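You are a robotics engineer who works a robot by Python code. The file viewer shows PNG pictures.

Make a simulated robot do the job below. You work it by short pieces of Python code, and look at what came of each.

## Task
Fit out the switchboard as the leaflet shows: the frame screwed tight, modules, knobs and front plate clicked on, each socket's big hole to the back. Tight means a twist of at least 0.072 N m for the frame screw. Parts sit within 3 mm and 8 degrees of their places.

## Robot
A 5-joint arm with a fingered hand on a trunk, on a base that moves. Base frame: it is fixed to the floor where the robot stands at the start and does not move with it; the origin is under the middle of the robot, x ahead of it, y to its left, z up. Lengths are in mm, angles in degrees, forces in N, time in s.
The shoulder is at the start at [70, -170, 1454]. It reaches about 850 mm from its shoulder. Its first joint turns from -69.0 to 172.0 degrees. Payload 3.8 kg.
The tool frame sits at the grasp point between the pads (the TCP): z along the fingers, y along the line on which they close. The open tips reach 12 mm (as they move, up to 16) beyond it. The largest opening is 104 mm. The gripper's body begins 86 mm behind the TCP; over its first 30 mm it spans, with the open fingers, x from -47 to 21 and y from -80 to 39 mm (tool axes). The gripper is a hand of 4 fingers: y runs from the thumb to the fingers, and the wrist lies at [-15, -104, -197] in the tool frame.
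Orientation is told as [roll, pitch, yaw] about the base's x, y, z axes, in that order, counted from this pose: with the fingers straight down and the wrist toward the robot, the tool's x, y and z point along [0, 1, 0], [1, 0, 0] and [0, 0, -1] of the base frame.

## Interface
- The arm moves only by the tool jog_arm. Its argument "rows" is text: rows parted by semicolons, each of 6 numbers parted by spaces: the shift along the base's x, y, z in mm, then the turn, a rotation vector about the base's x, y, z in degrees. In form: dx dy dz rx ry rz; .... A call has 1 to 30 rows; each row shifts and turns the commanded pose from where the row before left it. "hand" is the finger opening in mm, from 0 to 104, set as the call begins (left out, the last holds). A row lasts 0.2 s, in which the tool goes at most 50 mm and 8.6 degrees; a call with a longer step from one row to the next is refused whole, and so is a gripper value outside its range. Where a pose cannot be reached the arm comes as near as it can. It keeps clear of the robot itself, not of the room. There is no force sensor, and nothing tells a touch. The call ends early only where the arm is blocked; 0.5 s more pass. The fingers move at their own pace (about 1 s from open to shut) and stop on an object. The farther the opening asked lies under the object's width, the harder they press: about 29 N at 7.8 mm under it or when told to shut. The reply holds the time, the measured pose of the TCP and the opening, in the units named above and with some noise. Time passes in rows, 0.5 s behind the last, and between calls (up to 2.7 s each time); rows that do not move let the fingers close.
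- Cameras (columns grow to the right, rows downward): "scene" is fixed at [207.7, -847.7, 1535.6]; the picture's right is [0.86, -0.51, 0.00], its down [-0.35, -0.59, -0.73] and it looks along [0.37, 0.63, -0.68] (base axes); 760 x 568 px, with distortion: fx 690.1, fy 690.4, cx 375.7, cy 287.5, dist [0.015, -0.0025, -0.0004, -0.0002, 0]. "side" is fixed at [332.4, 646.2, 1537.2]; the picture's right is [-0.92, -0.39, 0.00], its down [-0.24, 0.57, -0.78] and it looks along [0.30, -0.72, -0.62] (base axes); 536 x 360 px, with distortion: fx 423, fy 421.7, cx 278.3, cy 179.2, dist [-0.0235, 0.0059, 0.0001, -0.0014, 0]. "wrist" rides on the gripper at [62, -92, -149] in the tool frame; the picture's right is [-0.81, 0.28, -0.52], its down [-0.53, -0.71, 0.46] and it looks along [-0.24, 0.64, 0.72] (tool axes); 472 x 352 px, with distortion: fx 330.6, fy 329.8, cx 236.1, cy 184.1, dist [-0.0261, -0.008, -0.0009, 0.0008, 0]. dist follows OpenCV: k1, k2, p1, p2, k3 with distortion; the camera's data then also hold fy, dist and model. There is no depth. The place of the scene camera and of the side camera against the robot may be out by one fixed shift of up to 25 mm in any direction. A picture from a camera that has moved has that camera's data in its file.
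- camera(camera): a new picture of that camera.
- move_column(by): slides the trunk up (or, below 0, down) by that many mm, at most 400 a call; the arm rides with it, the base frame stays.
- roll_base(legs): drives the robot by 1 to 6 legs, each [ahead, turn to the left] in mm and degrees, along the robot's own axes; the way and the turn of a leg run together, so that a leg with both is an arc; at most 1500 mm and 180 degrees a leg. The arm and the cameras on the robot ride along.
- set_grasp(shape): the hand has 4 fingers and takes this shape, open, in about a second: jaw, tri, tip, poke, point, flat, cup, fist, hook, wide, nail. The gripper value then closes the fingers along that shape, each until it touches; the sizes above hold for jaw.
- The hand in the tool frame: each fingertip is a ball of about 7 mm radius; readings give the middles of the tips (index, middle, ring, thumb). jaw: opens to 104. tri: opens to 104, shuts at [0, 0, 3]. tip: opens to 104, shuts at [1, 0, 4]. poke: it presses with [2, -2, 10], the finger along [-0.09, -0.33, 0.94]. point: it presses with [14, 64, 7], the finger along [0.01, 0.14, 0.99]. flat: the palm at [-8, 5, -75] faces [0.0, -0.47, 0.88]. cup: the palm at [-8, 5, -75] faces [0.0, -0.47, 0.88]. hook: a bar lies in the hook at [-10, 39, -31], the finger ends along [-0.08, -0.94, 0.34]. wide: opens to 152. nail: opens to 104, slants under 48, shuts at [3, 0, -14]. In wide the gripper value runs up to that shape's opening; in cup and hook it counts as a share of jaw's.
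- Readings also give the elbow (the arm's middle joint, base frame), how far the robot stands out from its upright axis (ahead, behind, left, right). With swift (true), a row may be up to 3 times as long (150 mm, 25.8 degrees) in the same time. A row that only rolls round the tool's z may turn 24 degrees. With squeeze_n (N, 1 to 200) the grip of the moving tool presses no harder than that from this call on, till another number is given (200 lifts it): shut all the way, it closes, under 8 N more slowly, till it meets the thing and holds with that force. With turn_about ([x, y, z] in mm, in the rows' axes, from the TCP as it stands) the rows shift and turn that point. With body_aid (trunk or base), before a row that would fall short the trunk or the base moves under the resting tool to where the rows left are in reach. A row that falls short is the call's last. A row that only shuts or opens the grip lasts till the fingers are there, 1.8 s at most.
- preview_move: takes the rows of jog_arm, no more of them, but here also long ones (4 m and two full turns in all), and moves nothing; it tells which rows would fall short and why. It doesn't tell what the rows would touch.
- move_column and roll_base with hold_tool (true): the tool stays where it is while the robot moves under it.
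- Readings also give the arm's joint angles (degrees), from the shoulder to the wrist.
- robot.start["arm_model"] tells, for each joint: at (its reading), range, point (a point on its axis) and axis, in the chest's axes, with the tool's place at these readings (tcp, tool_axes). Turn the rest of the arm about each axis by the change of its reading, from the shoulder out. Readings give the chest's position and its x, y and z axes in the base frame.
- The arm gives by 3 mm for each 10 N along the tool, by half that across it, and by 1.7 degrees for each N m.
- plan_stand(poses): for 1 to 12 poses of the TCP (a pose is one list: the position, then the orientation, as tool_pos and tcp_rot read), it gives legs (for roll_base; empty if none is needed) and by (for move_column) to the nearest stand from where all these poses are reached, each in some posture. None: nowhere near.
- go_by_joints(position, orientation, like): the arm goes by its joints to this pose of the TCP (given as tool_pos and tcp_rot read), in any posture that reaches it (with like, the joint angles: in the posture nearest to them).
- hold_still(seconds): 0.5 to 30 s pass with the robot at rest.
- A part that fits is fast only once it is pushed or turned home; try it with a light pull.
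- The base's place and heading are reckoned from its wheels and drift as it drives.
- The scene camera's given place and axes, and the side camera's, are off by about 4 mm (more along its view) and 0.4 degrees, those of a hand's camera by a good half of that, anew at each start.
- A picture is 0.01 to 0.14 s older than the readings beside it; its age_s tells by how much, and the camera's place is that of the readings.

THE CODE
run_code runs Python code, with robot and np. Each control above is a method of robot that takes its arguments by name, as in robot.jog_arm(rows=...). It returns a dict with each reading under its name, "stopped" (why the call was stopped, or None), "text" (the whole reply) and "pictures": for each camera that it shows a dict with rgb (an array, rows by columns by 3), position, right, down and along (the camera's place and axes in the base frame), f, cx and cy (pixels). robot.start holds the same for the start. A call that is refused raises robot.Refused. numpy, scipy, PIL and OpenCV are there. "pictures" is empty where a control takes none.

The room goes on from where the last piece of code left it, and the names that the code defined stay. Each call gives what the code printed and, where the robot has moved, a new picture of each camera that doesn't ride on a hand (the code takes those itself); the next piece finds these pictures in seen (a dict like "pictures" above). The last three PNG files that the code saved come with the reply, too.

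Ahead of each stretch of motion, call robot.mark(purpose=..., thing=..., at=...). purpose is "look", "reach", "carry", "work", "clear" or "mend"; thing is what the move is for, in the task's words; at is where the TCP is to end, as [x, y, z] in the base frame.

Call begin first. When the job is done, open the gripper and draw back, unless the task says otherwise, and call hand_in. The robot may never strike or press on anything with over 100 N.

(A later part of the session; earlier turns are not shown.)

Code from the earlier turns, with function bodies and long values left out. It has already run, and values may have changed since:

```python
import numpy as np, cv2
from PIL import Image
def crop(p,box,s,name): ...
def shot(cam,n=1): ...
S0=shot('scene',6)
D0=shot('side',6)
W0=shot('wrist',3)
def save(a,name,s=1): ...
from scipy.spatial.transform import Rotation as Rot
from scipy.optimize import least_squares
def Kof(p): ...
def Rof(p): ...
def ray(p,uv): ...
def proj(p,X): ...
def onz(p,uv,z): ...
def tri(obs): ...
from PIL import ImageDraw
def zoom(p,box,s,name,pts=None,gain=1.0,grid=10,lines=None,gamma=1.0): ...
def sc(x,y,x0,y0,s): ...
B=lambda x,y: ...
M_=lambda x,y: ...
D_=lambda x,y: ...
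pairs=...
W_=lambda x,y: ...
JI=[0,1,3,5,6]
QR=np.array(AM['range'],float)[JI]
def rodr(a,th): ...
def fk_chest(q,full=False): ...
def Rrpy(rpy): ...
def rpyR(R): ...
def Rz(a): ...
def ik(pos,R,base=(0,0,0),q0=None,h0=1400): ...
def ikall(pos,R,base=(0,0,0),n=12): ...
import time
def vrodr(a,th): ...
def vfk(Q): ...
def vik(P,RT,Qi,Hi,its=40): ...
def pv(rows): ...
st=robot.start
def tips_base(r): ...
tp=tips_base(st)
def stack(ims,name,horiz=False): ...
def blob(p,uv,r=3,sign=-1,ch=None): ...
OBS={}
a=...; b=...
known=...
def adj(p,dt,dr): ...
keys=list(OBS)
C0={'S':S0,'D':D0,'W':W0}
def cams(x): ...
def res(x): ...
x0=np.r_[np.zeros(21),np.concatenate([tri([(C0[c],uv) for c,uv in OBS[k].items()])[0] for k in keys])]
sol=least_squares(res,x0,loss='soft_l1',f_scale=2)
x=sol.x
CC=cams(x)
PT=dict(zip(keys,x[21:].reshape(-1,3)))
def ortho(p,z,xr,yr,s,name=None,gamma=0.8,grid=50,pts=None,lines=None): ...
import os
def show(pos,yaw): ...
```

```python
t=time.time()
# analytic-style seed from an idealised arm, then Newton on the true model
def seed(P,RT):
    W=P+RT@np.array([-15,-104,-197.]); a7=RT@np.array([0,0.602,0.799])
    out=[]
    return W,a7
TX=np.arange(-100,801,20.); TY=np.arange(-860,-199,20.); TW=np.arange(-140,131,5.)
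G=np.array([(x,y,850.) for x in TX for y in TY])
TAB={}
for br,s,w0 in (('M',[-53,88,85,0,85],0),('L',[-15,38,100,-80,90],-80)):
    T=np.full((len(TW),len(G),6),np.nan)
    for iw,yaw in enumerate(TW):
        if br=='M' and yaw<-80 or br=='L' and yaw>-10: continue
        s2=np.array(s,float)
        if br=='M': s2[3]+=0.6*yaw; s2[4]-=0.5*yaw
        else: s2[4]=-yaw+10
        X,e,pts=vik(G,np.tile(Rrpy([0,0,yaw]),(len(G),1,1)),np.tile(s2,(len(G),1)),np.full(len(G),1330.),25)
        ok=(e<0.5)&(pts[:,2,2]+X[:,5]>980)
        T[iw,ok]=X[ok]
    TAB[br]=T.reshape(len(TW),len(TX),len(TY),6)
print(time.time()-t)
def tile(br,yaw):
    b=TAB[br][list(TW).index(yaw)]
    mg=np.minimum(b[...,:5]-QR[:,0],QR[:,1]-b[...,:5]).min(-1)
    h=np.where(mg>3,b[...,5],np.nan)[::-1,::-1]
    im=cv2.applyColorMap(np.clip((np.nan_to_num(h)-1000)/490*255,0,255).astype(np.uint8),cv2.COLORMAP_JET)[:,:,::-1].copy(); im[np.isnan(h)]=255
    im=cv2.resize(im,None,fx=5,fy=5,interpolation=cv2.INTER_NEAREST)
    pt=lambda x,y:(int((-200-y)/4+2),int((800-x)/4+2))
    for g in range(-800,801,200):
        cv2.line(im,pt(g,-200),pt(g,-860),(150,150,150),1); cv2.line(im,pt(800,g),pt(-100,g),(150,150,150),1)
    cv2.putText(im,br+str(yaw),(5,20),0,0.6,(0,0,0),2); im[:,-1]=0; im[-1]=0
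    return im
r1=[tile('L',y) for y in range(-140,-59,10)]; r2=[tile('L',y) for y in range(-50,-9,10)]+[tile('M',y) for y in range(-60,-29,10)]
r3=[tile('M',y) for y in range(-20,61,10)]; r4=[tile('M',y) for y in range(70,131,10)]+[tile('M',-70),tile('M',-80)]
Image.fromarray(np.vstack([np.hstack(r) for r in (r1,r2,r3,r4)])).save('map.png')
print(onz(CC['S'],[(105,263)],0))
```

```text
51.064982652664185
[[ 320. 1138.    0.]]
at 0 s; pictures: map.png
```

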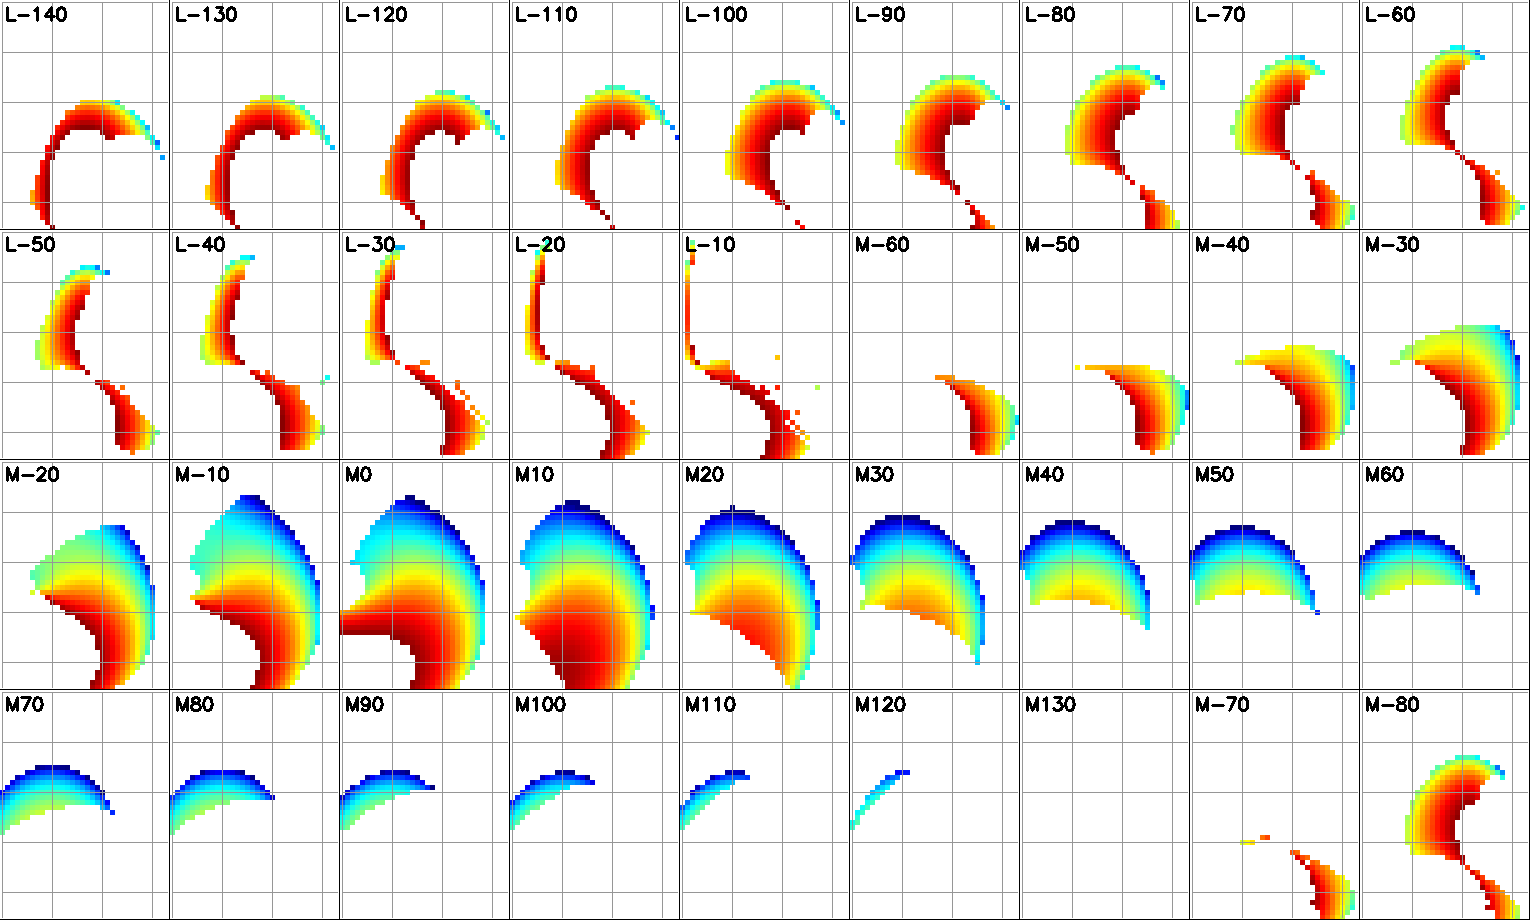

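```python
from scipy.ndimage import map_coordinates, distance_transform_edt
OKM={};
for br in 'ML':
    b=TAB[br].copy()
    mg=np.minimum(b[...,:5]-QR[:,0],QR[:,1]-b[...,:5]).min(-1)
    good=(mg>2.5)&(b[...,2]>12)
    OKM[br]=np.where(good,b[...,5],np.nan)
def look(br,pos,yaw,Bs):
    c,s=np.cos(np.radians(Bs[:,2])),np.sin(np.radians(Bs[:,2])); dx=pos[0]-Bs[:,0]; dy=pos[1]-Bs[:,1]
    x=c*dx+s*dy; y=-s*dx+c*dy; w=(yaw-Bs[:,2]+180)%360-180
    return map_coordinates(OKM[br],[(w-TW[0])/5,(x-TX[0])/20,(y-TY[0])/20],order=1,cval=np.nan)
def feas(pos,yaws,Bs,zmax,brs='ML'):
    ok=np.zeros(len(Bs),bool)
    for yaw in np.atleast_1d(yaws):
        for br in brs:
            h=look(br,pos,yaw,Bs); ok|=(h+zmax-850<1485)&(h>1060)
    return ok
edge=lambda y:445.4+0.11*y
Bs=np.array([(x,y,b) for x in range(-100,301,10) for y in range(-700,501,10) for b in range(-30,131,2)],float)
clear=(edge(Bs[:,1])-Bs[:,0]>215)&(np.hypot(Bs[:,0]-430,Bs[:,1]+605)>345)&(np.hypot(Bs[:,0]-530,Bs[:,1]-320)>345)
Bs=Bs[clear]; print(len(Bs))
BOXC=np.array([611,-148.4]); BOXY=-5.7
def boxp(a,b): return BOXC+Rz(BOXY)[:2,:2]@[a,b]
MOD={'S1':(635.8,-415.2,179),'S2':(609.7,-576.6,-28.6),'green':(583,-376,73.6),'W1':(555,-451.7,74),'W2':(623,-500,63),'W3':(671.7,-549,88),'W4':(460,-530,-6),'black':(562.7,-508.7,11),'red':(543,-562.7,71),'yellow':(484,-416.7,-18),'orange':(526.7,-370.7,-5),'blue':(474,-473,-43)}
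SLOT={'S2':(36,67.5),'Wa':(36,33.75),'S1':(36,0),'Wb':(36,-33.75),'black':(36,-56.25),'green':(36,-78.75),'red':(-36,78.75),'yellow':(-36,56.25),'Wc':(-36,33.75),'blue':(-36,0),'Wd':(-36,-33.75),'orange':(-36,-67.5)}
FP={k:feas(v[:2],[v[2],v[2]+180],Bs,905) for k,v in MOD.items()}
FS={k:feas(boxp(*v),[BOXY,BOXY+180],Bs,915) for k,v in SLOT.items()}
def summ(name,m):
    if m.sum()==0: print(name,'none'); return
    b=Bs[m]; print(name,m.sum(),'min',b.min(0),'max',b.max(0),'mean',b.mean(0))
alls=np.all(list(FS.values()),0); summ('all slots',alls)
summ('back',np.all([FS[k] for k in list(SLOT)[:6]],0)); summ('front',np.all([FS[k] for k in list(SLOT)[6:]],0))
for k in MOD:
    for s in ([k] if k in SLOT else ['Wa','Wb','Wc','Wd']): summ(k+'>'+s,FP[k]&FS[s])
a=feas((635.8,-415.2),[-91],Bs,905); summ('S1pick-91',a); b=feas(boxp(36,0),[84.3],Bs,915); summ('S1place84',b); summ('both',a&b)
a=feas((635.8,-415.2),[89],Bs,905); summ('S1pick89',a); b=feas(boxp(36,0),[-95.7],Bs,915); summ('S1place-96',b); summ('both',a&b)
a=feas((557.6,173.6),[6.2],Bs,890); summ('frame pick',a); b=feas(BOXC,[BOXY],Bs,890); summ('frame place',b); summ('both',a&b)
a=feas((746,193),[6.6],Bs,920); summ('plate pick',a); summ('both',a&b)
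for yw in (-18,72):
    a=feas((739,-565),[yw],Bs,1100); summ('driver%d'%yw,a)
```

```text
281151
all slots 4902 min [ -50. -310.  -14.] max [230. 500.  78.] mean [117.7 337.5  14.3]
back 8148 min [ -50. -470.  -14.] max [240. 500.  92.] mean [114.  247.9  26.8]
front 12360 min [-100. -560.  -20.] max [230. 500. 100.] mean [ 82.9 275.5  22.3]
S1>S1 4141 min [ -20. -510.   -8.] max [240. 280.  86.] mean [130.3  92.5  24.3]
S2>S2 1321 min [  20. -180.    8.] max [240. 190.  60.] mean [145.4  21.8  34.3]
green>green 9273 min [-100. -700.  -12.] max [240. 380. 100.] mean [  53.6 -238.1   47.7]
W1>Wa 3263 min [-100. -580.   -6.] max [210. 310.  92.] mean [  -7.5 -218.3   53.5]
W1>Wb 4571 min [-100. -700.  -10.] max [240. 310.  98.] mean [  13.3 -251.7   49.8]
W1>Wc 4625 min [-100. -660.   -8.] max [200. 310. 102.] mean [   0.6 -173.    52.4]
W1>Wd 6050 min [-100. -700.  -12.] max [230. 310. 100.] mean [  13.6 -212.1   48.8]
W2>Wa 5385 min [-100. -600.   -2.] max [230. 210.  94.] mean [  43.9 -200.7   54.4]
W2>Wb 6332 min [-100. -700.   -4.] max [240. 210. 100.] mean [  46.5 -240.5   51.1]
W2>Wc 4541 min [-100. -680.    0.] max [230. 210. 106.] mean [   8.3 -252.3   61.7]
W2>Wd 6740 min [-100. -700.   -2.] max [240. 210. 102.] mean [  19.7 -248.5   54.6]
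W3>Wa 2595 min [ -70. -700.    2.] max [220. 170. 108.] mean [  48.7 -438.8   79.3]
W3>Wb 4207 min [ -90. -700.   -6.] max [240. 170. 104.] mean [  40.9 -427.1   71.1]
W3>Wc 2187 min [ -70. -700.   16.] max [160.  60. 108.] mean [  45.9 -457.6   81.9]
W3>Wd 4033 min [ -90. -700.   -4.] max [240. 170. 106.] mean [  37.2 -438.3   74.7]
W4>Wa 688 min [-100. -700.   -6.] max [240. 250. 106.] mean [125.6 101.8  16.8]
W4>Wb 2498 min [-100. -700.  -10.] max [240. 250. 106.] mean [135.1  64.8  18.5]
W4>Wc 1484 min [-100. -700.   -8.] max [230. 250. 106.] mean [105.5 106.6  16.7]
W4>Wd 3380 min [-100. -700.  -16.] max [240. 250. 106.] mean [111.3  94.1  14.8]
black>black 3868 min [-100. -700.  -10.] max [240. 200.  94.] mean [100.2 -20.2  25.3]
red>red 1221 min [-100. -570.   -2.] max [180. 210.  94.] mean [ -31.9 -301.6   68.4]
yellow>yellow 4532 min [ -90. -620.  -16.] max [210. 370. 100.] mean [ 96.6 187.8  19. ]
orange>orange 14023 min [-100. -700.  -22.] max [240. 380.  98.] mean [71.9 92.6 22.7]
blue>blue 1959 min [ -10. -570.  -10.] max [220. 320.  92.] mean [125.9  67.7  27.6]
S1pick-91 5704 min [-100. -360.   -6.] max [240. 320.  48.] mean [ 75.9 -13.9  21.8]
S1place84 51644 min [-100. -700.   -2.] max [240. 380. 130.] mean [  47.5 -207.5   64.1]
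both 2361 min [ -70. -320.   -2.] max [240. 300.  48.] mean [116.3  24.6  18.9]
S1pick89 33909 min [-100. -700.   -8.] max [240. 130. 118.] mean [  29.2 -388.1   58.2]
S1place-96 3932 min [-100.  -50.   -6.] max [240. 500.  44.] mean [ 74.7 261.2  22.4]
both none
frame pick 22571 min [-100. -540.  -16.] max [230. 500. 124.] mean [41.  96.8 61.5]
frame place 34388 min [-100. -700.  -20.] max [240. 500. 110.] mean [63.6 80.2 39.9]
both 5936 min [-100. -350.  -16.] max [230. 500. 110.] mean [ 70.4 373.4  25.6]
plate pick 12027 min [ -70. -410.    0.] max [240. 500. 104.] mean [108.9 201.8  57.6]
both 2798 min [  10. -370.    0.] max [230. 500. 104.] mean [137.4 287.2  38.8]
driver-18 1024 min [-100. -700.  -14.] max [240. 140.  60.] mean [204.6  45.8   8.1]
driver72 8762 min [ -80. -700.    6.] max [220. -50.  90.] mean [  65.7 -412.3   42.5]
at 0 s; pictures: none, as the robot has not moved
```

```python
OFFS=[(0,0,0),(12,0,0),(-12,0,0),(0,12,0),(0,-12,0),(0,0,2),(0,0,-2)]
def rfeas(pos,yaws,Bs,zmax,brs='ML'):
    ok=np.zeros(len(Bs),bool)
    for yaw in np.atleast_1d(yaws):
        for br in brs:
            idx=np.where(~ok)[0]
            for o in OFFS:
                h=look(br,pos,yaw,Bs[idx]+o); idx=idx[(h+zmax-850<1485)&(h>1060)]
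            ok[idx]=True
    return ok
FP={k:rfeas(v[:2],[v[2],v[2]+180],Bs,905) for k,v in MOD.items()}
FS={k:rfeas(boxp(*v),[BOXY],Bs,915) for k,v in SLOT.items()}
J={}
J['frame']=rfeas((557.6,173.6),[6.2],Bs,890)&rfeas(BOXC,[BOXY],Bs,890)
J['plate']=rfeas((746,193),[6.6],Bs,920)&rfeas(BOXC,[BOXY],Bs,920)
J['S1']=rfeas((635.8,-415.2),[-91],Bs,905)&rfeas(boxp(36,0),[84.3],Bs,915)
J['S2']=rfeas((609.7,-576.6),[-28.6],Bs,905)&FS['S2']
for k in ['black','green','red','yellow','blue','orange']: J[k]=FP[k]&FS[k]
for w in ['W1','W2','W3','W4']:
    for s in ['Wa','Wb','Wc','Wd']: J[w+s]=FP[w]&FS[s]
for k,v in J.items(): summ(k,v)
mods8=['S1','S2','black','green','red','yellow','blue','orange']
cnt=sum(J[k].astype(int) for k in mods8)+sum(np.any([J[w+s] for s in ['Wa','Wb','Wc','Wd']],0).astype(int) for w in ['W1','W2','W3','W4'])
seen_=set()
for i in np.argsort(-cnt)[:3000]:
    key=tuple(k for k in J if J[k][i] and not k.startswith('W'))+tuple(w for w in ['W1','W2','W3','W4'] if any(J[w+s][i] for s in ['Wa','Wb','Wc','Wd']))
    if key not in seen_ and len(seen_)<25: seen_.add(key); print(Bs[i],cnt[i],key)
```

```text
frame 3322 min [ -70. -340.  -12.] max [230. 500. 106.] mean [ 85.6 416.5  20.4]
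plate 1218 min [  50. -350.    4.] max [230. 500. 100.] mean [159.5 438.   24.8]
S1 479 min [ -30. -130.    0.] max [240. 260.  38.] mean [143.9  97.2  12. ]
S2 492 min [  60. -100.   18.] max [240. 120.  50.] mean [147.9  21.6  34.9]
black 1628 min [-100. -450.   -8.] max [240. 190.  70.] mean [129.7  29.5  20.5]
green 4346 min [-100. -700.   -8.] max [240. 330.  98.] mean [  48.3 -278.    51.5]
red 277 min [-100. -470.   56.] max [  50. -150.   84.] mean [ -51.6 -338.5   72.3]
yellow 2422 min [ -50. -580.  -14.] max [200. 350.  98.] mean [120.1 248.3  12.4]
blue 599 min [  60. -490.   -8.] max [220. 300.  88.] mean [162.  193.9  14.2]
orange 9105 min [-100. -690.  -20.] max [240. 360.  96.] mean [ 87.3 162.2  16.1]
W1Wa 1247 min [-100. -520.   -4.] max [190. 280.  84.] mean [ -25.5 -258.8   58. ]
W1Wb 1786 min [-100. -640.   -8.] max [220. 280.  90.] mean [   1.7 -260.4   50.9]
W1Wc 2080 min [-100. -590.   -6.] max [200. 280.  94.] mean [  -8.3 -194.4   55.9]
W1Wd 2682 min [-100. -690.  -10.] max [220. 280.  98.] mean [   5.2 -214.5   49.9]
W2Wa 2699 min [-100. -550.    4.] max [210. 170.  88.] mean [  44.8 -202.    55.6]
W2Wb 3004 min [-100. -660.   -2.] max [240. 180.  94.] mean [  42.2 -250.9   53.2]
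W2Wc 2012 min [-100. -620.    8.] max [170. 180.  98.] mean [  -4.  -270.3   64.6]
W2Wd 3455 min [-100. -700.    0.] max [230. 180. 100.] mean [   9.6 -256.3   56.8]
W3Wa 995 min [ -30. -650.   62.] max [ 150. -290.  100.] mean [  47.9 -445.8   80.6]
W3Wb 1784 min [ -70. -700.   -2.] max [240. 140. 100.] mean [  36.6 -469.7   76.6]
W3Wc 460 min [ -20. -670.   70.] max [ 100. -300.  104.] mean [  39.6 -490.5   87.3]
W3Wd 1441 min [ -60. -700.    2.] max [200. 130. 104.] mean [  29.9 -481.1   81.7]
W4Wa 115 min [-100. -140.    0.] max [240. 230.  40.] mean [176.7 157.6  11.3]
W4Wb 1117 min [-100. -700.   -8.] max [240. 230. 100.] mean [174.2 141.3  10.1]
W4Wc 338 min [-100. -130.   -6.] max [210. 230.  42.] mean [142.5 156.1  10.8]
W4Wd 1640 min [-100. -700.  -14.] max [240. 230. 102.] mean [139.7 148.1   8.8]
[220. 100.   4.] 7 ('S1', 'black', 'green', 'orange', 'W2', 'W3', 'W4')
[220. 160.   0.] 6 ('S1', 'black', 'green', 'orange', 'W2', 'W4')
[240. 110.   0.] 6 ('S1', 'black', 'green', 'W2', 'W3', 'W4')
[190. 150.   4.] 6 ('S1', 'black', 'blue', 'orange', 'W2', 'W4')
[180. 200.   2.] 6 ('S1', 'green', 'yellow', 'blue', 'orange', 'W4')
[190. 160.   2.] 6 ('S1', 'black', 'green', 'blue', 'orange', 'W4')
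[230. 130.  -2.] 6 ('black', 'green', 'orange', 'W2', 'W3', 'W4')
[190. 230.   0.] 6 ('S1', 'green', 'yellow', 'orange', 'W1', 'W4')
[190. 150.  -2.] 5 ('black', 'green', 'orange', 'W1', 'W4')
[130. 130.  12.] 5 ('S1', 'black', 'green', 'orange', 'W4')
[190. 130.   4.] 5 ('black', 'green', 'orange', 'W2', 'W4')
[190. 140.   4.] 5 ('S1', 'black', 'orange', 'W2', 'W4')
[190. 160.   4.] 5 ('S1', 'black', 'blue', 'orange', 'W4')
[160. 100.   8.] 5 ('S1', 'green', 'orange', 'W2', 'W4')
[190. 190.   2.] 5 ('S1', 'green', 'blue', 'orange', 'W4')
[190. 200.   2.] 5 ('S1', 'yellow', 'blue', 'orange', 'W4')
[160.  90.   8.] 5 ('green', 'orange', 'W2', 'W3', 'W4')
[220. 140.  -2.] 5 ('black', 'green', 'orange', 'W3', 'W4')
[190. 220.  -2.] 5 ('green', 'yellow', 'orange', 'W1', 'W4')
[180. 170.   2.] 5 ('black', 'green', 'blue', 'orange', 'W4')
[ -40. -420.   66.] 5 ('green', 'orange', 'W1', 'W2', 'W3')
[180. 140.   8.] 5 ('black', 'blue', 'orange', 'W2', 'W4')
[180. 110.   4.] 5 ('black', 'orange', 'W2', 'W3', 'W4')
[240. 120.   0.] 5 ('S1', 'black', 'green', 'W2', 'W4')
[150. 200.   6.] 5 ('S1', 'green', 'yellow', 'orange', 'W4')
at 0 s; pictures: none, as the robot has not moved
```

```python
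def rectpts(cx,cy,a,b,z): return np.array([[cx+a/2,cy+b/2,z],[cx+a/2,cy-b/2,z],[cx-a/2,cy-b/2,z],[cx-a/2,cy+b/2,z]],float)
def place(P,x,y,z,yaw): return np.asarray(P,float)@Rz(yaw).T+[x,y,z]
def ortho_obj(p,pose,xr,yr,s,name=None,gamma=0.7,grid=10,lines=None,pts=None):
    # picture rectified into an object's own frame; pose=(x,y,z,yaw)
    q=dict(p); Rw=Rz(pose[3]); q['position']=Rw.T@(np.array(p['position'])-pose[:3]); q['right'],q['down'],q['along']=Rof(p)@Rw
    return ortho(q,0,xr,yr,s,name,gamma,grid,pts,lines)
h4=np.array([PT[k] for k in ['fh_bl','fh_br','fh_fr','fh_fl']]); c=h4.mean(0); v=h4[0]-h4[1]+h4[3]-h4[2]
FRAME0=np.r_[c,np.degrees(np.arctan2(v[1],v[0]))-90]; print(FRAME0,(h4-c)@Rz(FRAME0[3]),(PT['ring']-c)@Rz(FRAME0[3]))
h4=np.array([PT[k] for k in ['box_bl','box_br','box_fr','box_fl']]); c=h4.mean(0); v=h4[0]-h4[1]+h4[3]-h4[2]
BOX0=np.r_[c,np.degrees(np.arctan2(v[1],v[0]))-90]; print(BOX0,(h4-c)@Rz(BOX0[3]))
h4=np.array([PT[k] for k in ['plate_bl','plate_br','plate_fr','plate_fl']]); c=h4.mean(0); v=h4[0]-h4[1]+h4[3]-h4[2]
PLATE0=np.r_[c,np.degrees(np.arctan2(v[1],v[0]))-90]; print(PLATE0,(h4-c)@Rz(PLATE0[3]))
stack([ortho_obj(CC['S'],FRAME0,(-90,90),(-130,130),4.5),ortho_obj(CC['D'],FRAME0,(-90,90),(-130,130),4.5)],'a.png')
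stack([ortho_obj(CC['S'],BOX0,(-95,95),(-135,135),4.5),ortho_obj(CC['D'],BOX0,(-95,95),(-135,135),4.5)],'b.png')
for i in range(4):
    r=robot.camera(camera='wrist'); p=r['pictures']['wrist']; print(p['position'].tolist(),p['along'].tolist(),list(r.keys()))
```

```text
[557.7 173.6 825.9   6.2] [[  36.   104.    -0. ]
 [  36.1 -104.     0. ]
 [ -36.1 -104.2    0. ]
 [ -36.   104.2   -0.1]] [ 63.3 104.2   0. ]
[ 611.  -148.4  852.9   -6. ] [[  79.6  120.9   -0.1]
 [  78.9 -119.5   -0. ]
 [ -78.9 -119.3    0. ]
 [ -79.6  117.8    0.1]]
[746.3 192.9 830.3   6.5] [[  82.8  122.5    0.1]
 [  81.8 -122.5   -0. ]
 [ -81.8 -121.3    0. ]
 [ -82.8  121.2   -0. ]]
[257.6, -501.1, 1154.5] [0.6445, -0.2449, -0.7243] ['stopped', 'text', 'taken', 'pictures']
[257.6, -501.1, 1154.5] [0.6445, -0.2449, -0.7243] ['stopped', 'text', 'taken', 'pictures']
[257.6, -501.1, 1154.5] [0.6445, -0.2449, -0.7243] ['stopped', 'text', 'taken', 'pictures']
[257.6, -501.1, 1154.5] [0.6445, -0.2449, -0.7243] ['stopped', 'text', 'taken', 'pictures']
at 0 s; pictures: a.png, b.png
```

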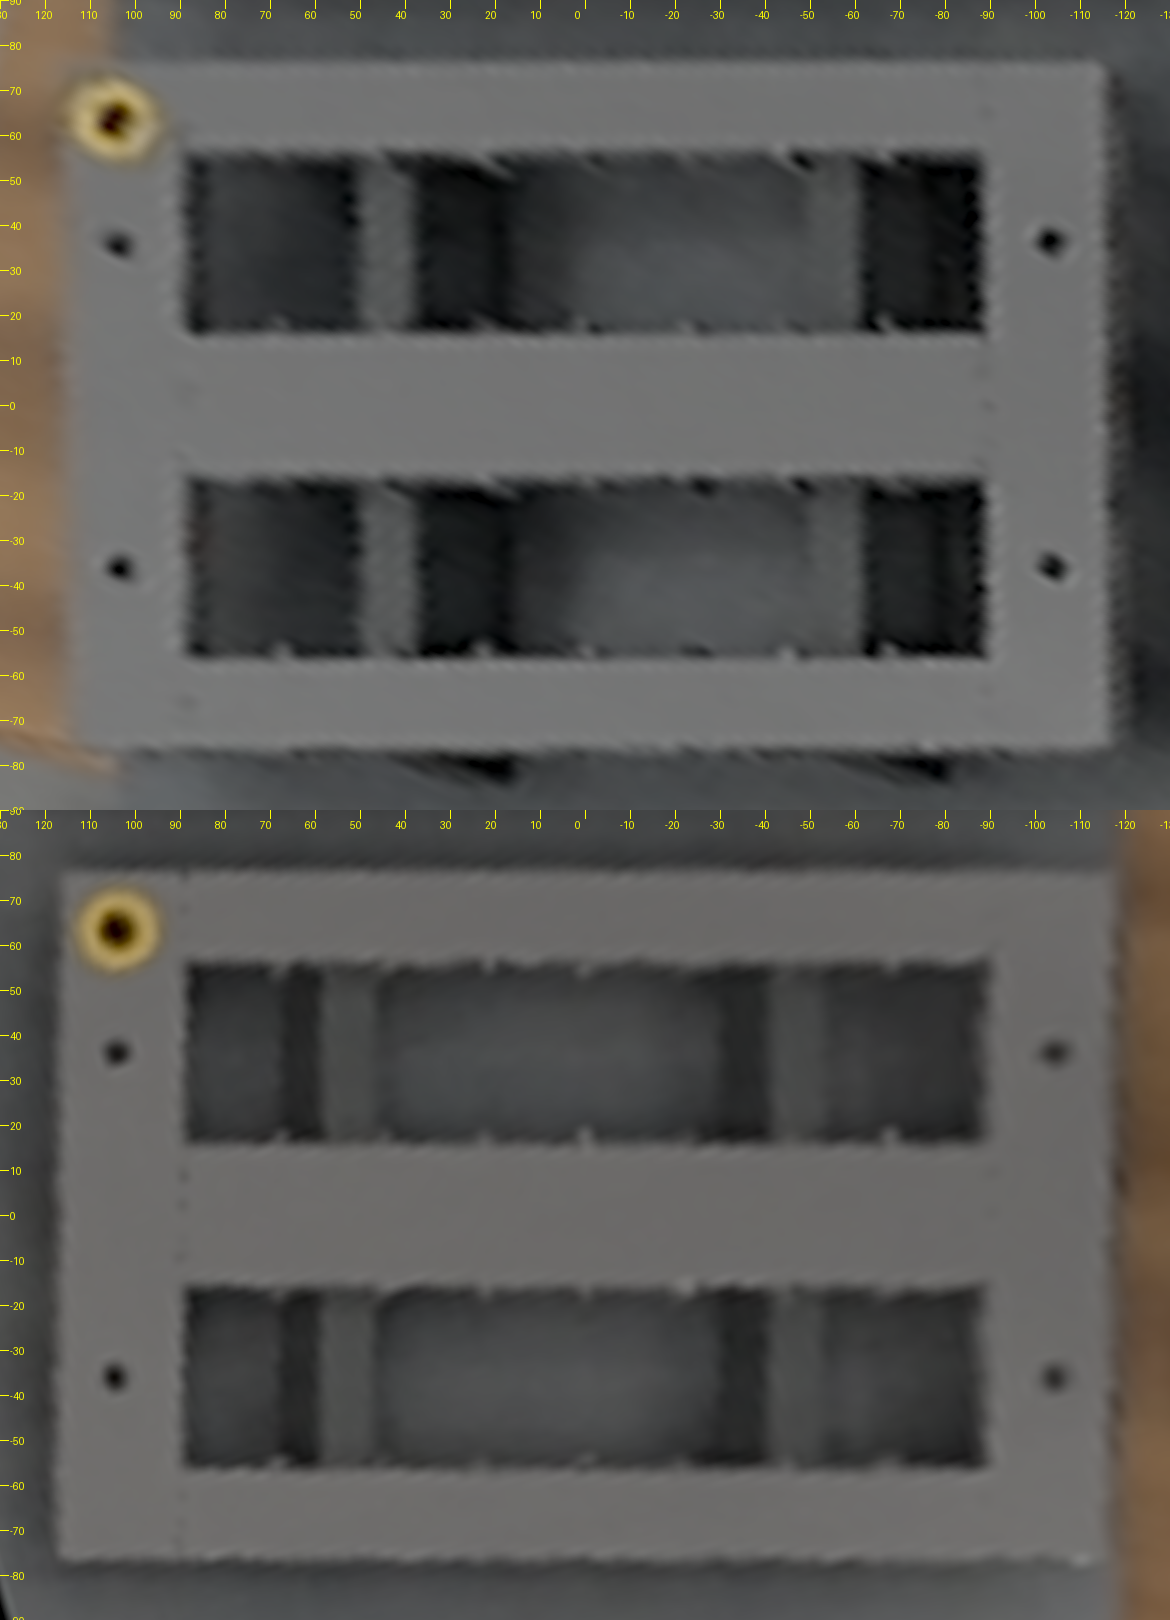

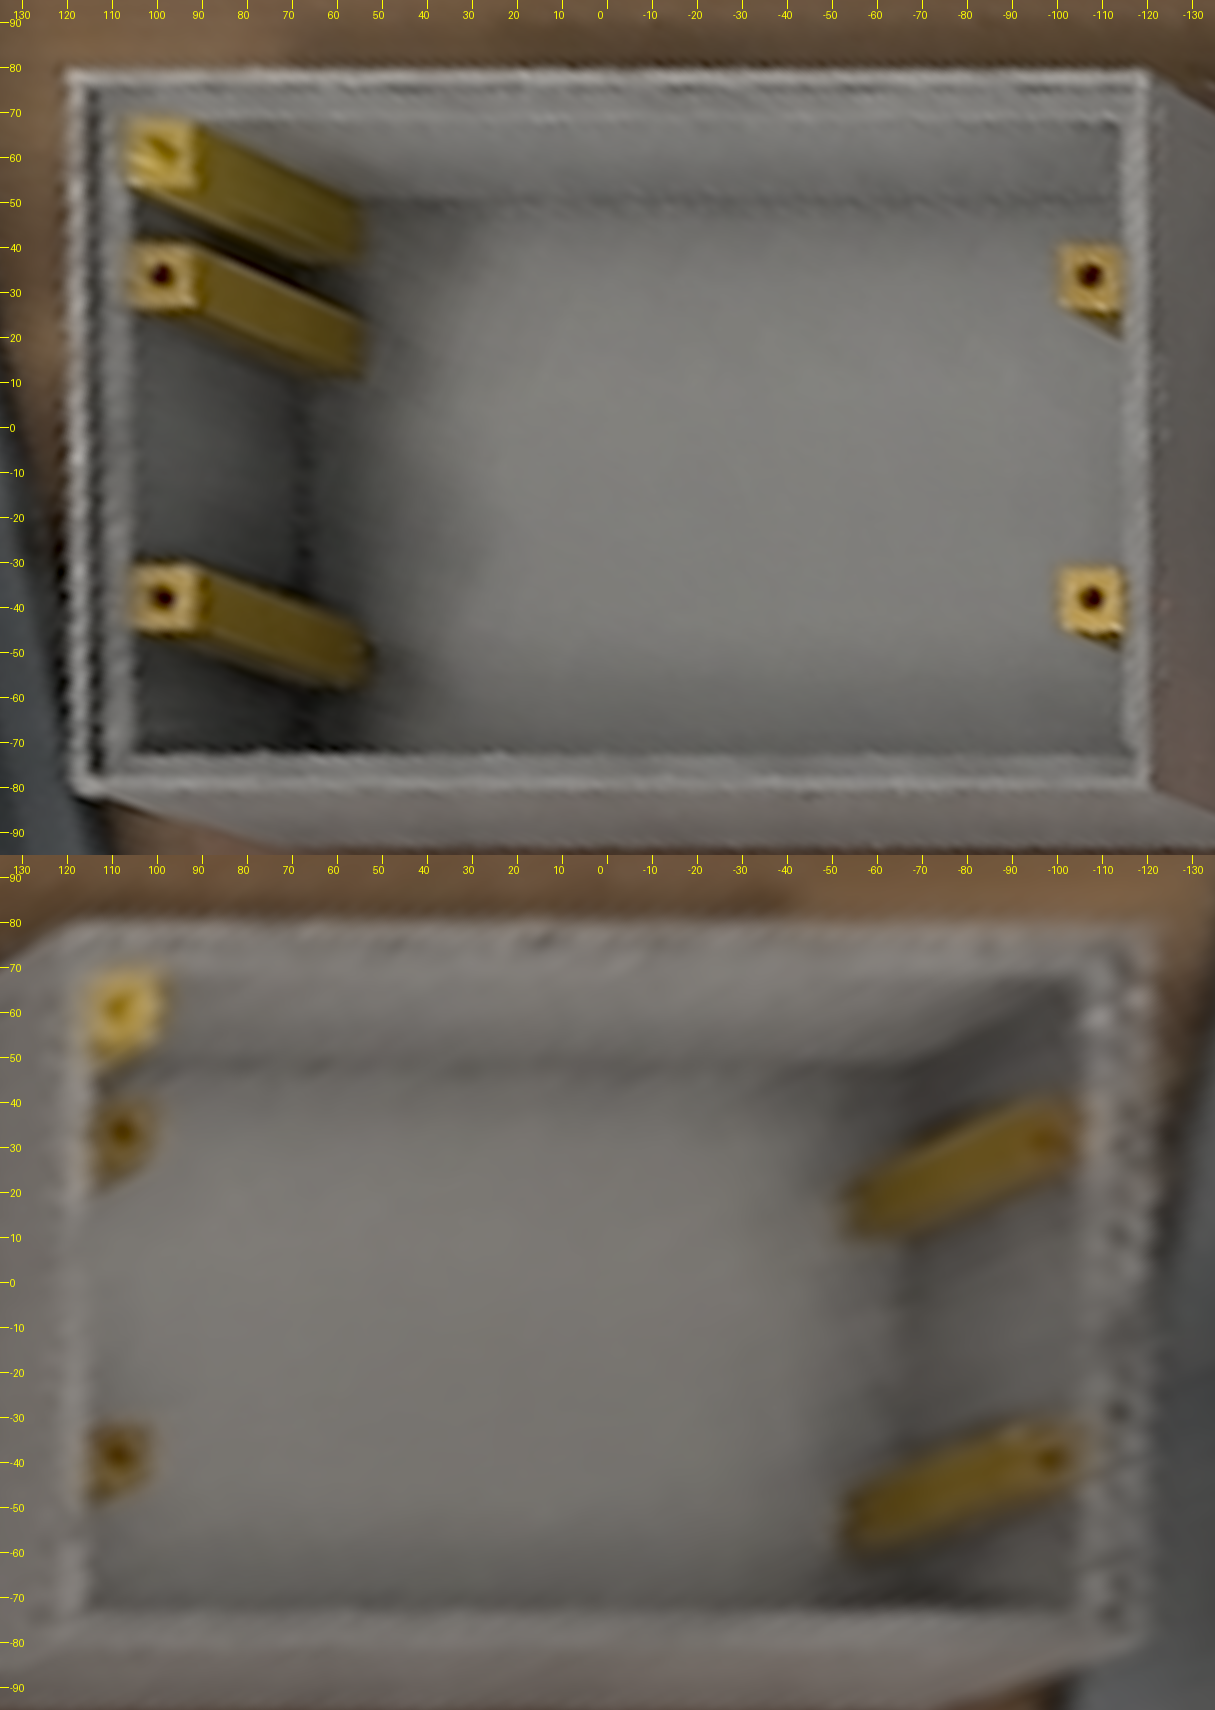

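```python
SCR=[]
for a,b,a2,b2 in [((520.3,348.2),(149.2,40.3),(518.9,353.3),(147.2,45.8)),((528.6,364.8),(162.6,54.5),(526.9,369.8),(160.6,59.8)),((537.2,382),(176.2,68.9),(535.6,387),(174,74.2)),((546.5,400),(189.7,83.5),(544.7,405),(187.4,88.7))]:
    h,e=tri([(CC['S'],a),(CC['W'],b)]); f,e2=tri([(CC['S'],a2),(CC['W'],b2)]); print(h,e,f,e2); SCR.append(h)
m=J['frame']
rows=[]
for b in Bs[m&(Bs[:,0]%20==0)&(Bs[:,1]%20==0)&(Bs[:,2]%4==0)]:
    h1=look('M',(557.6,173.6),6.2,b[None])[0]; h2=look('M',BOXC,BOXY,b[None])[0]
    if np.isfinite(h1+h2): rows.append((*b,h1,h2))
rows=np.array(rows); rows=rows[np.argsort(np.hypot(rows[:,0],rows[:,1]))]
print(rows[:40])
```

```text
[ 699.8 -397.7  824.8] [array([-0. , -0.1]), array([0. , 0.1])] [ 698.7 -398.3  815.3] [array([0. , 0.1]), array([-0. , -0.1])]
[ 690.7 -426.1  824.6] [array([-0. , -0.2]), array([0. , 0.2])] [ 688.7 -427.   816. ] [array([-0. ,  0.1]), array([-0., -0.])]
[ 681.1 -454.7  825. ] [array([ 0. , -0.1]), array([0. , 0.1])] [ 679.6 -455.5  815.9] [array([-0. ,  0.2]), array([-0. , -0.2])]
[ 672.2 -483.2  824.6] [array([-0. ,  0.1]), array([-0. , -0.1])] [ 670.3 -484.1  815.8] [array([-0. ,  0.5]), array([-0. , -0.4])]
[[ -60.   280.    56.  1351.2 1317.4]
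 [ -40.   300.    52.  1350.2 1322. ]
 [   0.   320.    44.  1325.  1337.6]
 [  20.   320.    40.  1303.7 1344.8]
 [ -40.   320.    52.  1368.9 1302.9]
 [ -40.   320.    48.  1335.3 1299.2]
 [ -60.   320.    52.  1351.4 1274.4]
 [  60.   320.    36.  1285.5 1367.7]
 [   0.   340.    40.  1311.6 1311.8]
 [  20.   340.    36.  1292.6 1318.7]
 [ -20.   340.    44.  1330.6 1299.4]
 [  20.   340.    40.  1321.5 1333.7]
 [  40.   340.    36.  1297.9 1338.8]
 [ -40.   340.    48.  1349.  1278.5]
 [ -60.   340.    48.  1336.6 1248.8]
 [  80.   340.    32.  1280.8 1359.5]
 [  80.   340.    28.  1254.3 1338.7]
 [ 100.   340.    28.  1255.1 1356.9]
 [   0.   360.    40.  1327.1 1297.2]
 [   0.   360.    36.  1299.7 1285.2]
 [   0.   360.    44.  1365.3 1305.1]
 [  20.   360.    36.  1307.  1307.2]
 [ -20.   360.    40.  1316.7 1273.1]
 [ -20.   360.    36.  1294.  1262.6]
 [ -20.   360.    44.  1345.9 1280.3]
 [ -40.   360.    44.  1332.4 1253. ]
 [  40.   360.    32.  1286.5 1311.9]
 [  40.   360.    36.  1317.9 1327.7]
 [ -40.   360.    40.  1308.7 1246.7]
 [  60.   360.    28.  1267.3 1313.1]
 [  60.   360.    32.  1293.6 1331.5]
 [  60.   360.    16.  1214.7 1253.7]
 [  80.   360.    20.  1229.3 1291. ]
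 [  80.   360.    16.  1213.2 1269.6]
 [  80.   360.    28.  1270.7 1331.7]
 [  80.   360.    24.  1247.1 1311.7]
 [ 100.   360.    16.  1210.9 1285.4]
 [ 100.   360.    20.  1227.9 1307.3]
 [ 100.   360.    24.  1248.  1329. ]
 [ 100.   360.    28.  1277.5 1349.9]]
at 0 s; pictures: none, as the robot has not moved
```

```python
LOG=[]; ST={}
def upd(r,tag=''):
    if 'tool_pos' in r:
        ST.clear(); ST.update({k:v for k,v in r.items() if k!='pictures'}); LOG.append((tag,dict(ST)))
    return r
upd(robot.start,'start')
def chest(st=None):
    st=st or ST; return np.array(st['chest position'],float),np.array(st['chest axes'],float).T
def basepose(st=None):
    p,R=chest(st); return np.array([p[0],p[1],np.degrees(np.arctan2(R[1,0],R[0,0]))])
def qnow(st=None): return np.array((st or ST)['joint angles'],float)[JI]
def fkw(q,st=None):
    p,R=chest(st); a,b=fk_chest(q); return p+R@a,R@b
def rep(tag=''):
    p,R=fkw(qnow()); e=np.array(ST['tool_pos'])-p; er=np.degrees(Rot.from_matrix(Rrpy(ST['tcp_rot'])@R.T).as_rotvec())
    print(tag,'t',ST['clock'],'tcp',ST['tool_pos'],ST['tcp_rot'],'gap',ST['finger_gap'],'q',qnow(),'h',ST['chest position'][2],'base',basepose(),'model err',e,np.round(er,2).tolist(),'STOP:%s'%ST['stopped'] if ST['stopped'] else '')
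for b in [(100,380,14),(110,400,12),(120,400,10),(80,400,16)]:
    print(b,ik((557.7,173.6,826),Rrpy([0,0,6.2]),b),ik((611,-148.4,850),Rrpy([0,0,-6]),b))
robot.mark(purpose='reach',thing='frame',at=[558,174,826])
tx,ty,th=110,400,12
a=np.degrees(np.arctan2(ty,tx))
r=upd(robot.roll_base(legs=[[0,float(a)],[float(np.hypot(tx,ty)),0],[0,float(th-a)]]),'roll'); print(r['text']); rep()
W1=shot('wrist',3); save(W1,'w.png',2)
```

```text
(100, 380, 14) (array([ -56.2,  122.5,  132.8,  -48.3,  128.8, 1187.1]), np.float64(0.01703959998517243)) (array([ -55.7,   94.5,   73.9,    4.2,  110.8, 1269.6]), np.float64(3.5776099744991644e-06))
(110, 400, 12) (array([ -55. ,  118.6,  132.4,  -46.3,  123.3, 1188.7]), np.float64(0.0035929400260637837)) (array([ -55.5,   95.8,   71.9,    7.3,  110.4, 1259.9]), np.float64(3.5493943061248134e-06))
(120, 400, 10) (array([ -54.5,  121.8,  134.5,  -47.1,  124.9, 1179.1]), np.float64(0.009476693911386495)) (array([ -55.3,   97.3,   74.2,    6.2,  110.3, 1257. ]), np.float64(3.1642900770199407e-06))
(80, 400, 16) (array([ -56.1,  114.8,  126.4,  -42.9,  122.8, 1206.1]), np.float64(2.783273649815477e-05)) (array([ -56.1,   94.7,   66.3,   10.6,  112.7, 1255.5]), np.float64(8.370383579264642e-06))
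clock: 8.7
tool_pos: [560.4, -74.7, 1005.7]
tcp_rot: [0.1, 0.1, 10.4]
finger_gap: 103.7
shape: jaw
fingertips: [[5.6, 58.1, 2.8], [-11.6, 58.9, 4.1], [-27.6, 59.0, 0.5], [-0.1, -58.9, 2.3]]
joint angles: [-53.0, 88.5, 0.0, 82.2, 0.0, 7.9, 88.5]
elbow: [287.6, -68.9, 1423.7]
trunk travel left (down, up): [-907.0, 33.0]
robot x, y, heading: [114.0, 418.3, 10.1]
stands out: [427.0, 272.0, 309.0, 617.0]
chest position: [115.1, 414.0, 1454.6]
chest axes: [[0.9834, 0.1814, -0.0004], [-0.1814, 0.9834, 0.0002], [0.0004, -0.0001, 1.0]]
 t 8.7 tcp [560.4, -74.7, 1005.7] [0.1, 0.1, 10.4] gap 103.7 q [-53.   88.5  82.2   7.9  88.5] h 1454.6 base [115.1 414.   10.5] model err [-0.9 -0.5 -0.5] [0.01, 0.09, -0.11]
at 9 s; pictures: scene, side, w.png
```

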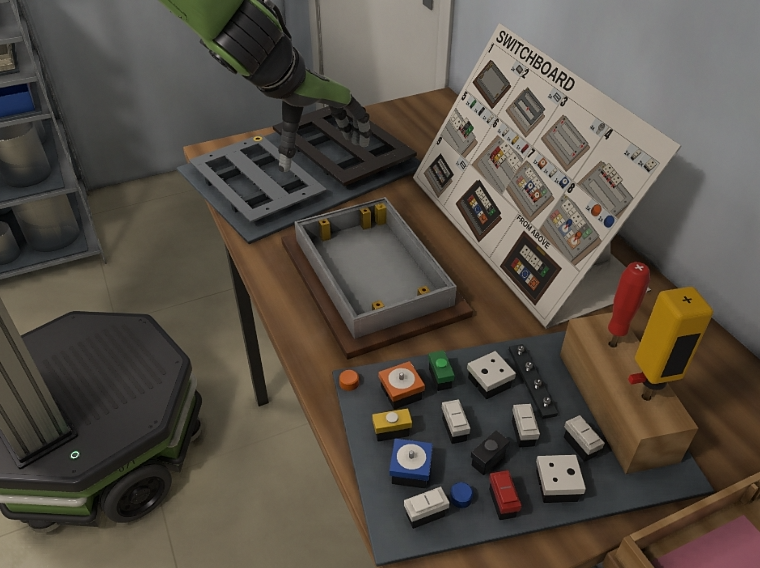

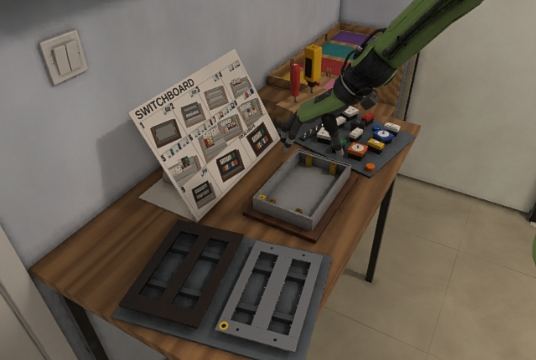

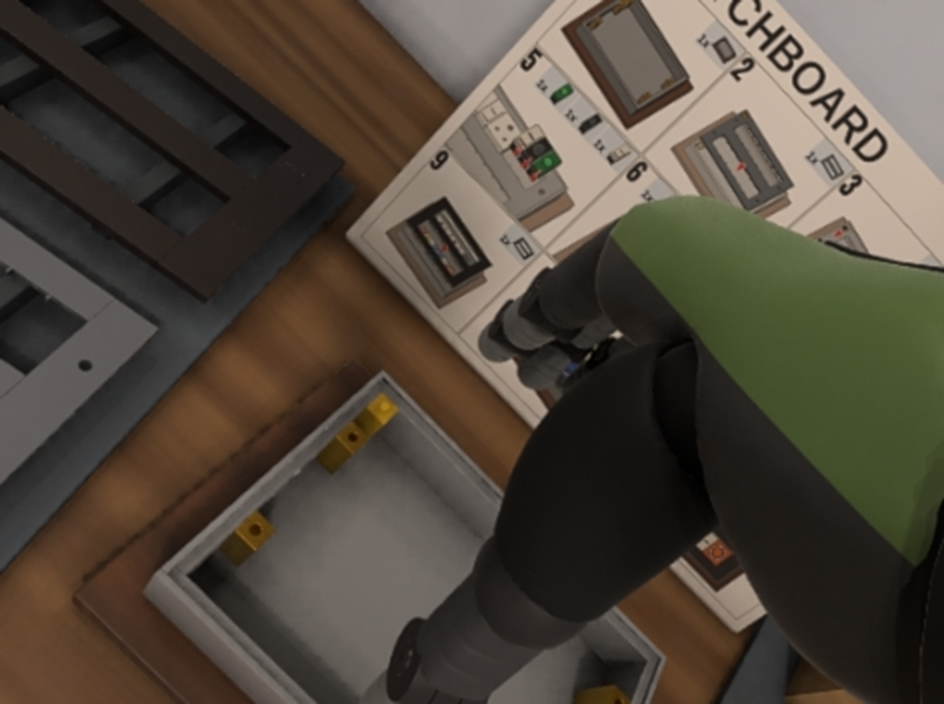

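```python
S1raw=shot('scene',6); D1raw=shot('side',4)
def fixS(p): q=dict(CC['S']); q['rgb']=p['rgb']; return q
def fixD(p): q=dict(CC['D']); q['rgb']=p['rgb']; return q
SS1=fixS(S1raw)
# post holes
W2_=lambda x,y:sc(x,y,0,0,2)
for k,a,b in [('p_bl',B(822,522),W2_(353,437)),('p_fl',B(657,567),W2_(256,530))]:
    OBS[k]={'S':blob(S0,a,3),'W1':blob(W1,b,4)}
OBS['fh_br']['W1']=blob(W1,W2_(85,365),5)
for k,b in [('box_bl',(383,371)),('box_fl',(143,591)),('box_br',(665,659)),('plate_fr',(204,298)),('plate_br',(344,162)),('leaf_bl',(346,236)),('leaf_br',(737,632)),('board_fl',(76,595))]: OBS[k]['W1']=np.array(W2_(*b))
for k,a,b in [('p_br',B(1055,839),D_(773,395)),('p_fr',B(872,897),D_(833,414))]:
    OBS[k]={'S':blob(S0,a,3)}
kk=[k for k in OBS if 'W1' in OBS[k] and k in PT]
def odo(p,d):
    # camera given in odometry frame -> world, d=(dx,dy,dz,dyaw) about the camera
    return adj(p,np.array(d[:3]),np.array([0,0,d[3]]))
s=least_squares(lambda d:np.concatenate([proj(odo(W1,d),PT[k])[0]-OBS[k]['W1'] for k in kk]),np.zeros(4)); print(s.x,s.fun)
s=least_squares(lambda d:np.concatenate([proj(adj(W1,d[:3],d[3:]),PT[k])[0]-OBS[k]['W1'] for k in kk]),np.zeros(6)); print(np.round(s.x,2).tolist(),s.fun)
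W1w=adj(W1,s.x[:3],s.x[3:])
for k in ['p_bl','p_fl']: print(k,*tri([(CC['S'],OBS[k]['S']),(W1w,OBS[k]['W1'])]))
tp=tips_base(ST)
stack([zoom(SS1,(265,110,385,190),8,None,pts=proj(SS1,tp),gamma=0.7),zoom(W1,(130,170,230,260),8,None,gamma=0.7)],'a.png')
ortho(SS1,838,(400,720),(-640,-290),3.6,'b.png')
```

```text
[10.2 -0.6 -0.6  0.4] [-2.7  0.9  5.7 -5.  -1.8 -0.1  0.1  1.4 -1.9  2.9 -0.4  0.5  0.3 -0.1 -0.2  1.6 -0.6 -0.9]
[19.61, -3.65, 9.07, 0.36, 1.87, 0.52] [-2.1  2.2  4.1 -4.4 -2.6  0.2 -1.2  1.3 -1.2  2.3  0.7 -0.7  0.4  0.6  1.1  0.7  0.6 -2. ]
p_bl [659.  -49.5 849.5] [array([ 0.9, -0.7]), array([-1.2,  1.2])]
p_fl [587.6 -41.8 849.9] [array([ 1. , -0.6]), array([-1.6,  1.4])]
at 9 s; pictures: a.png, b.png
```

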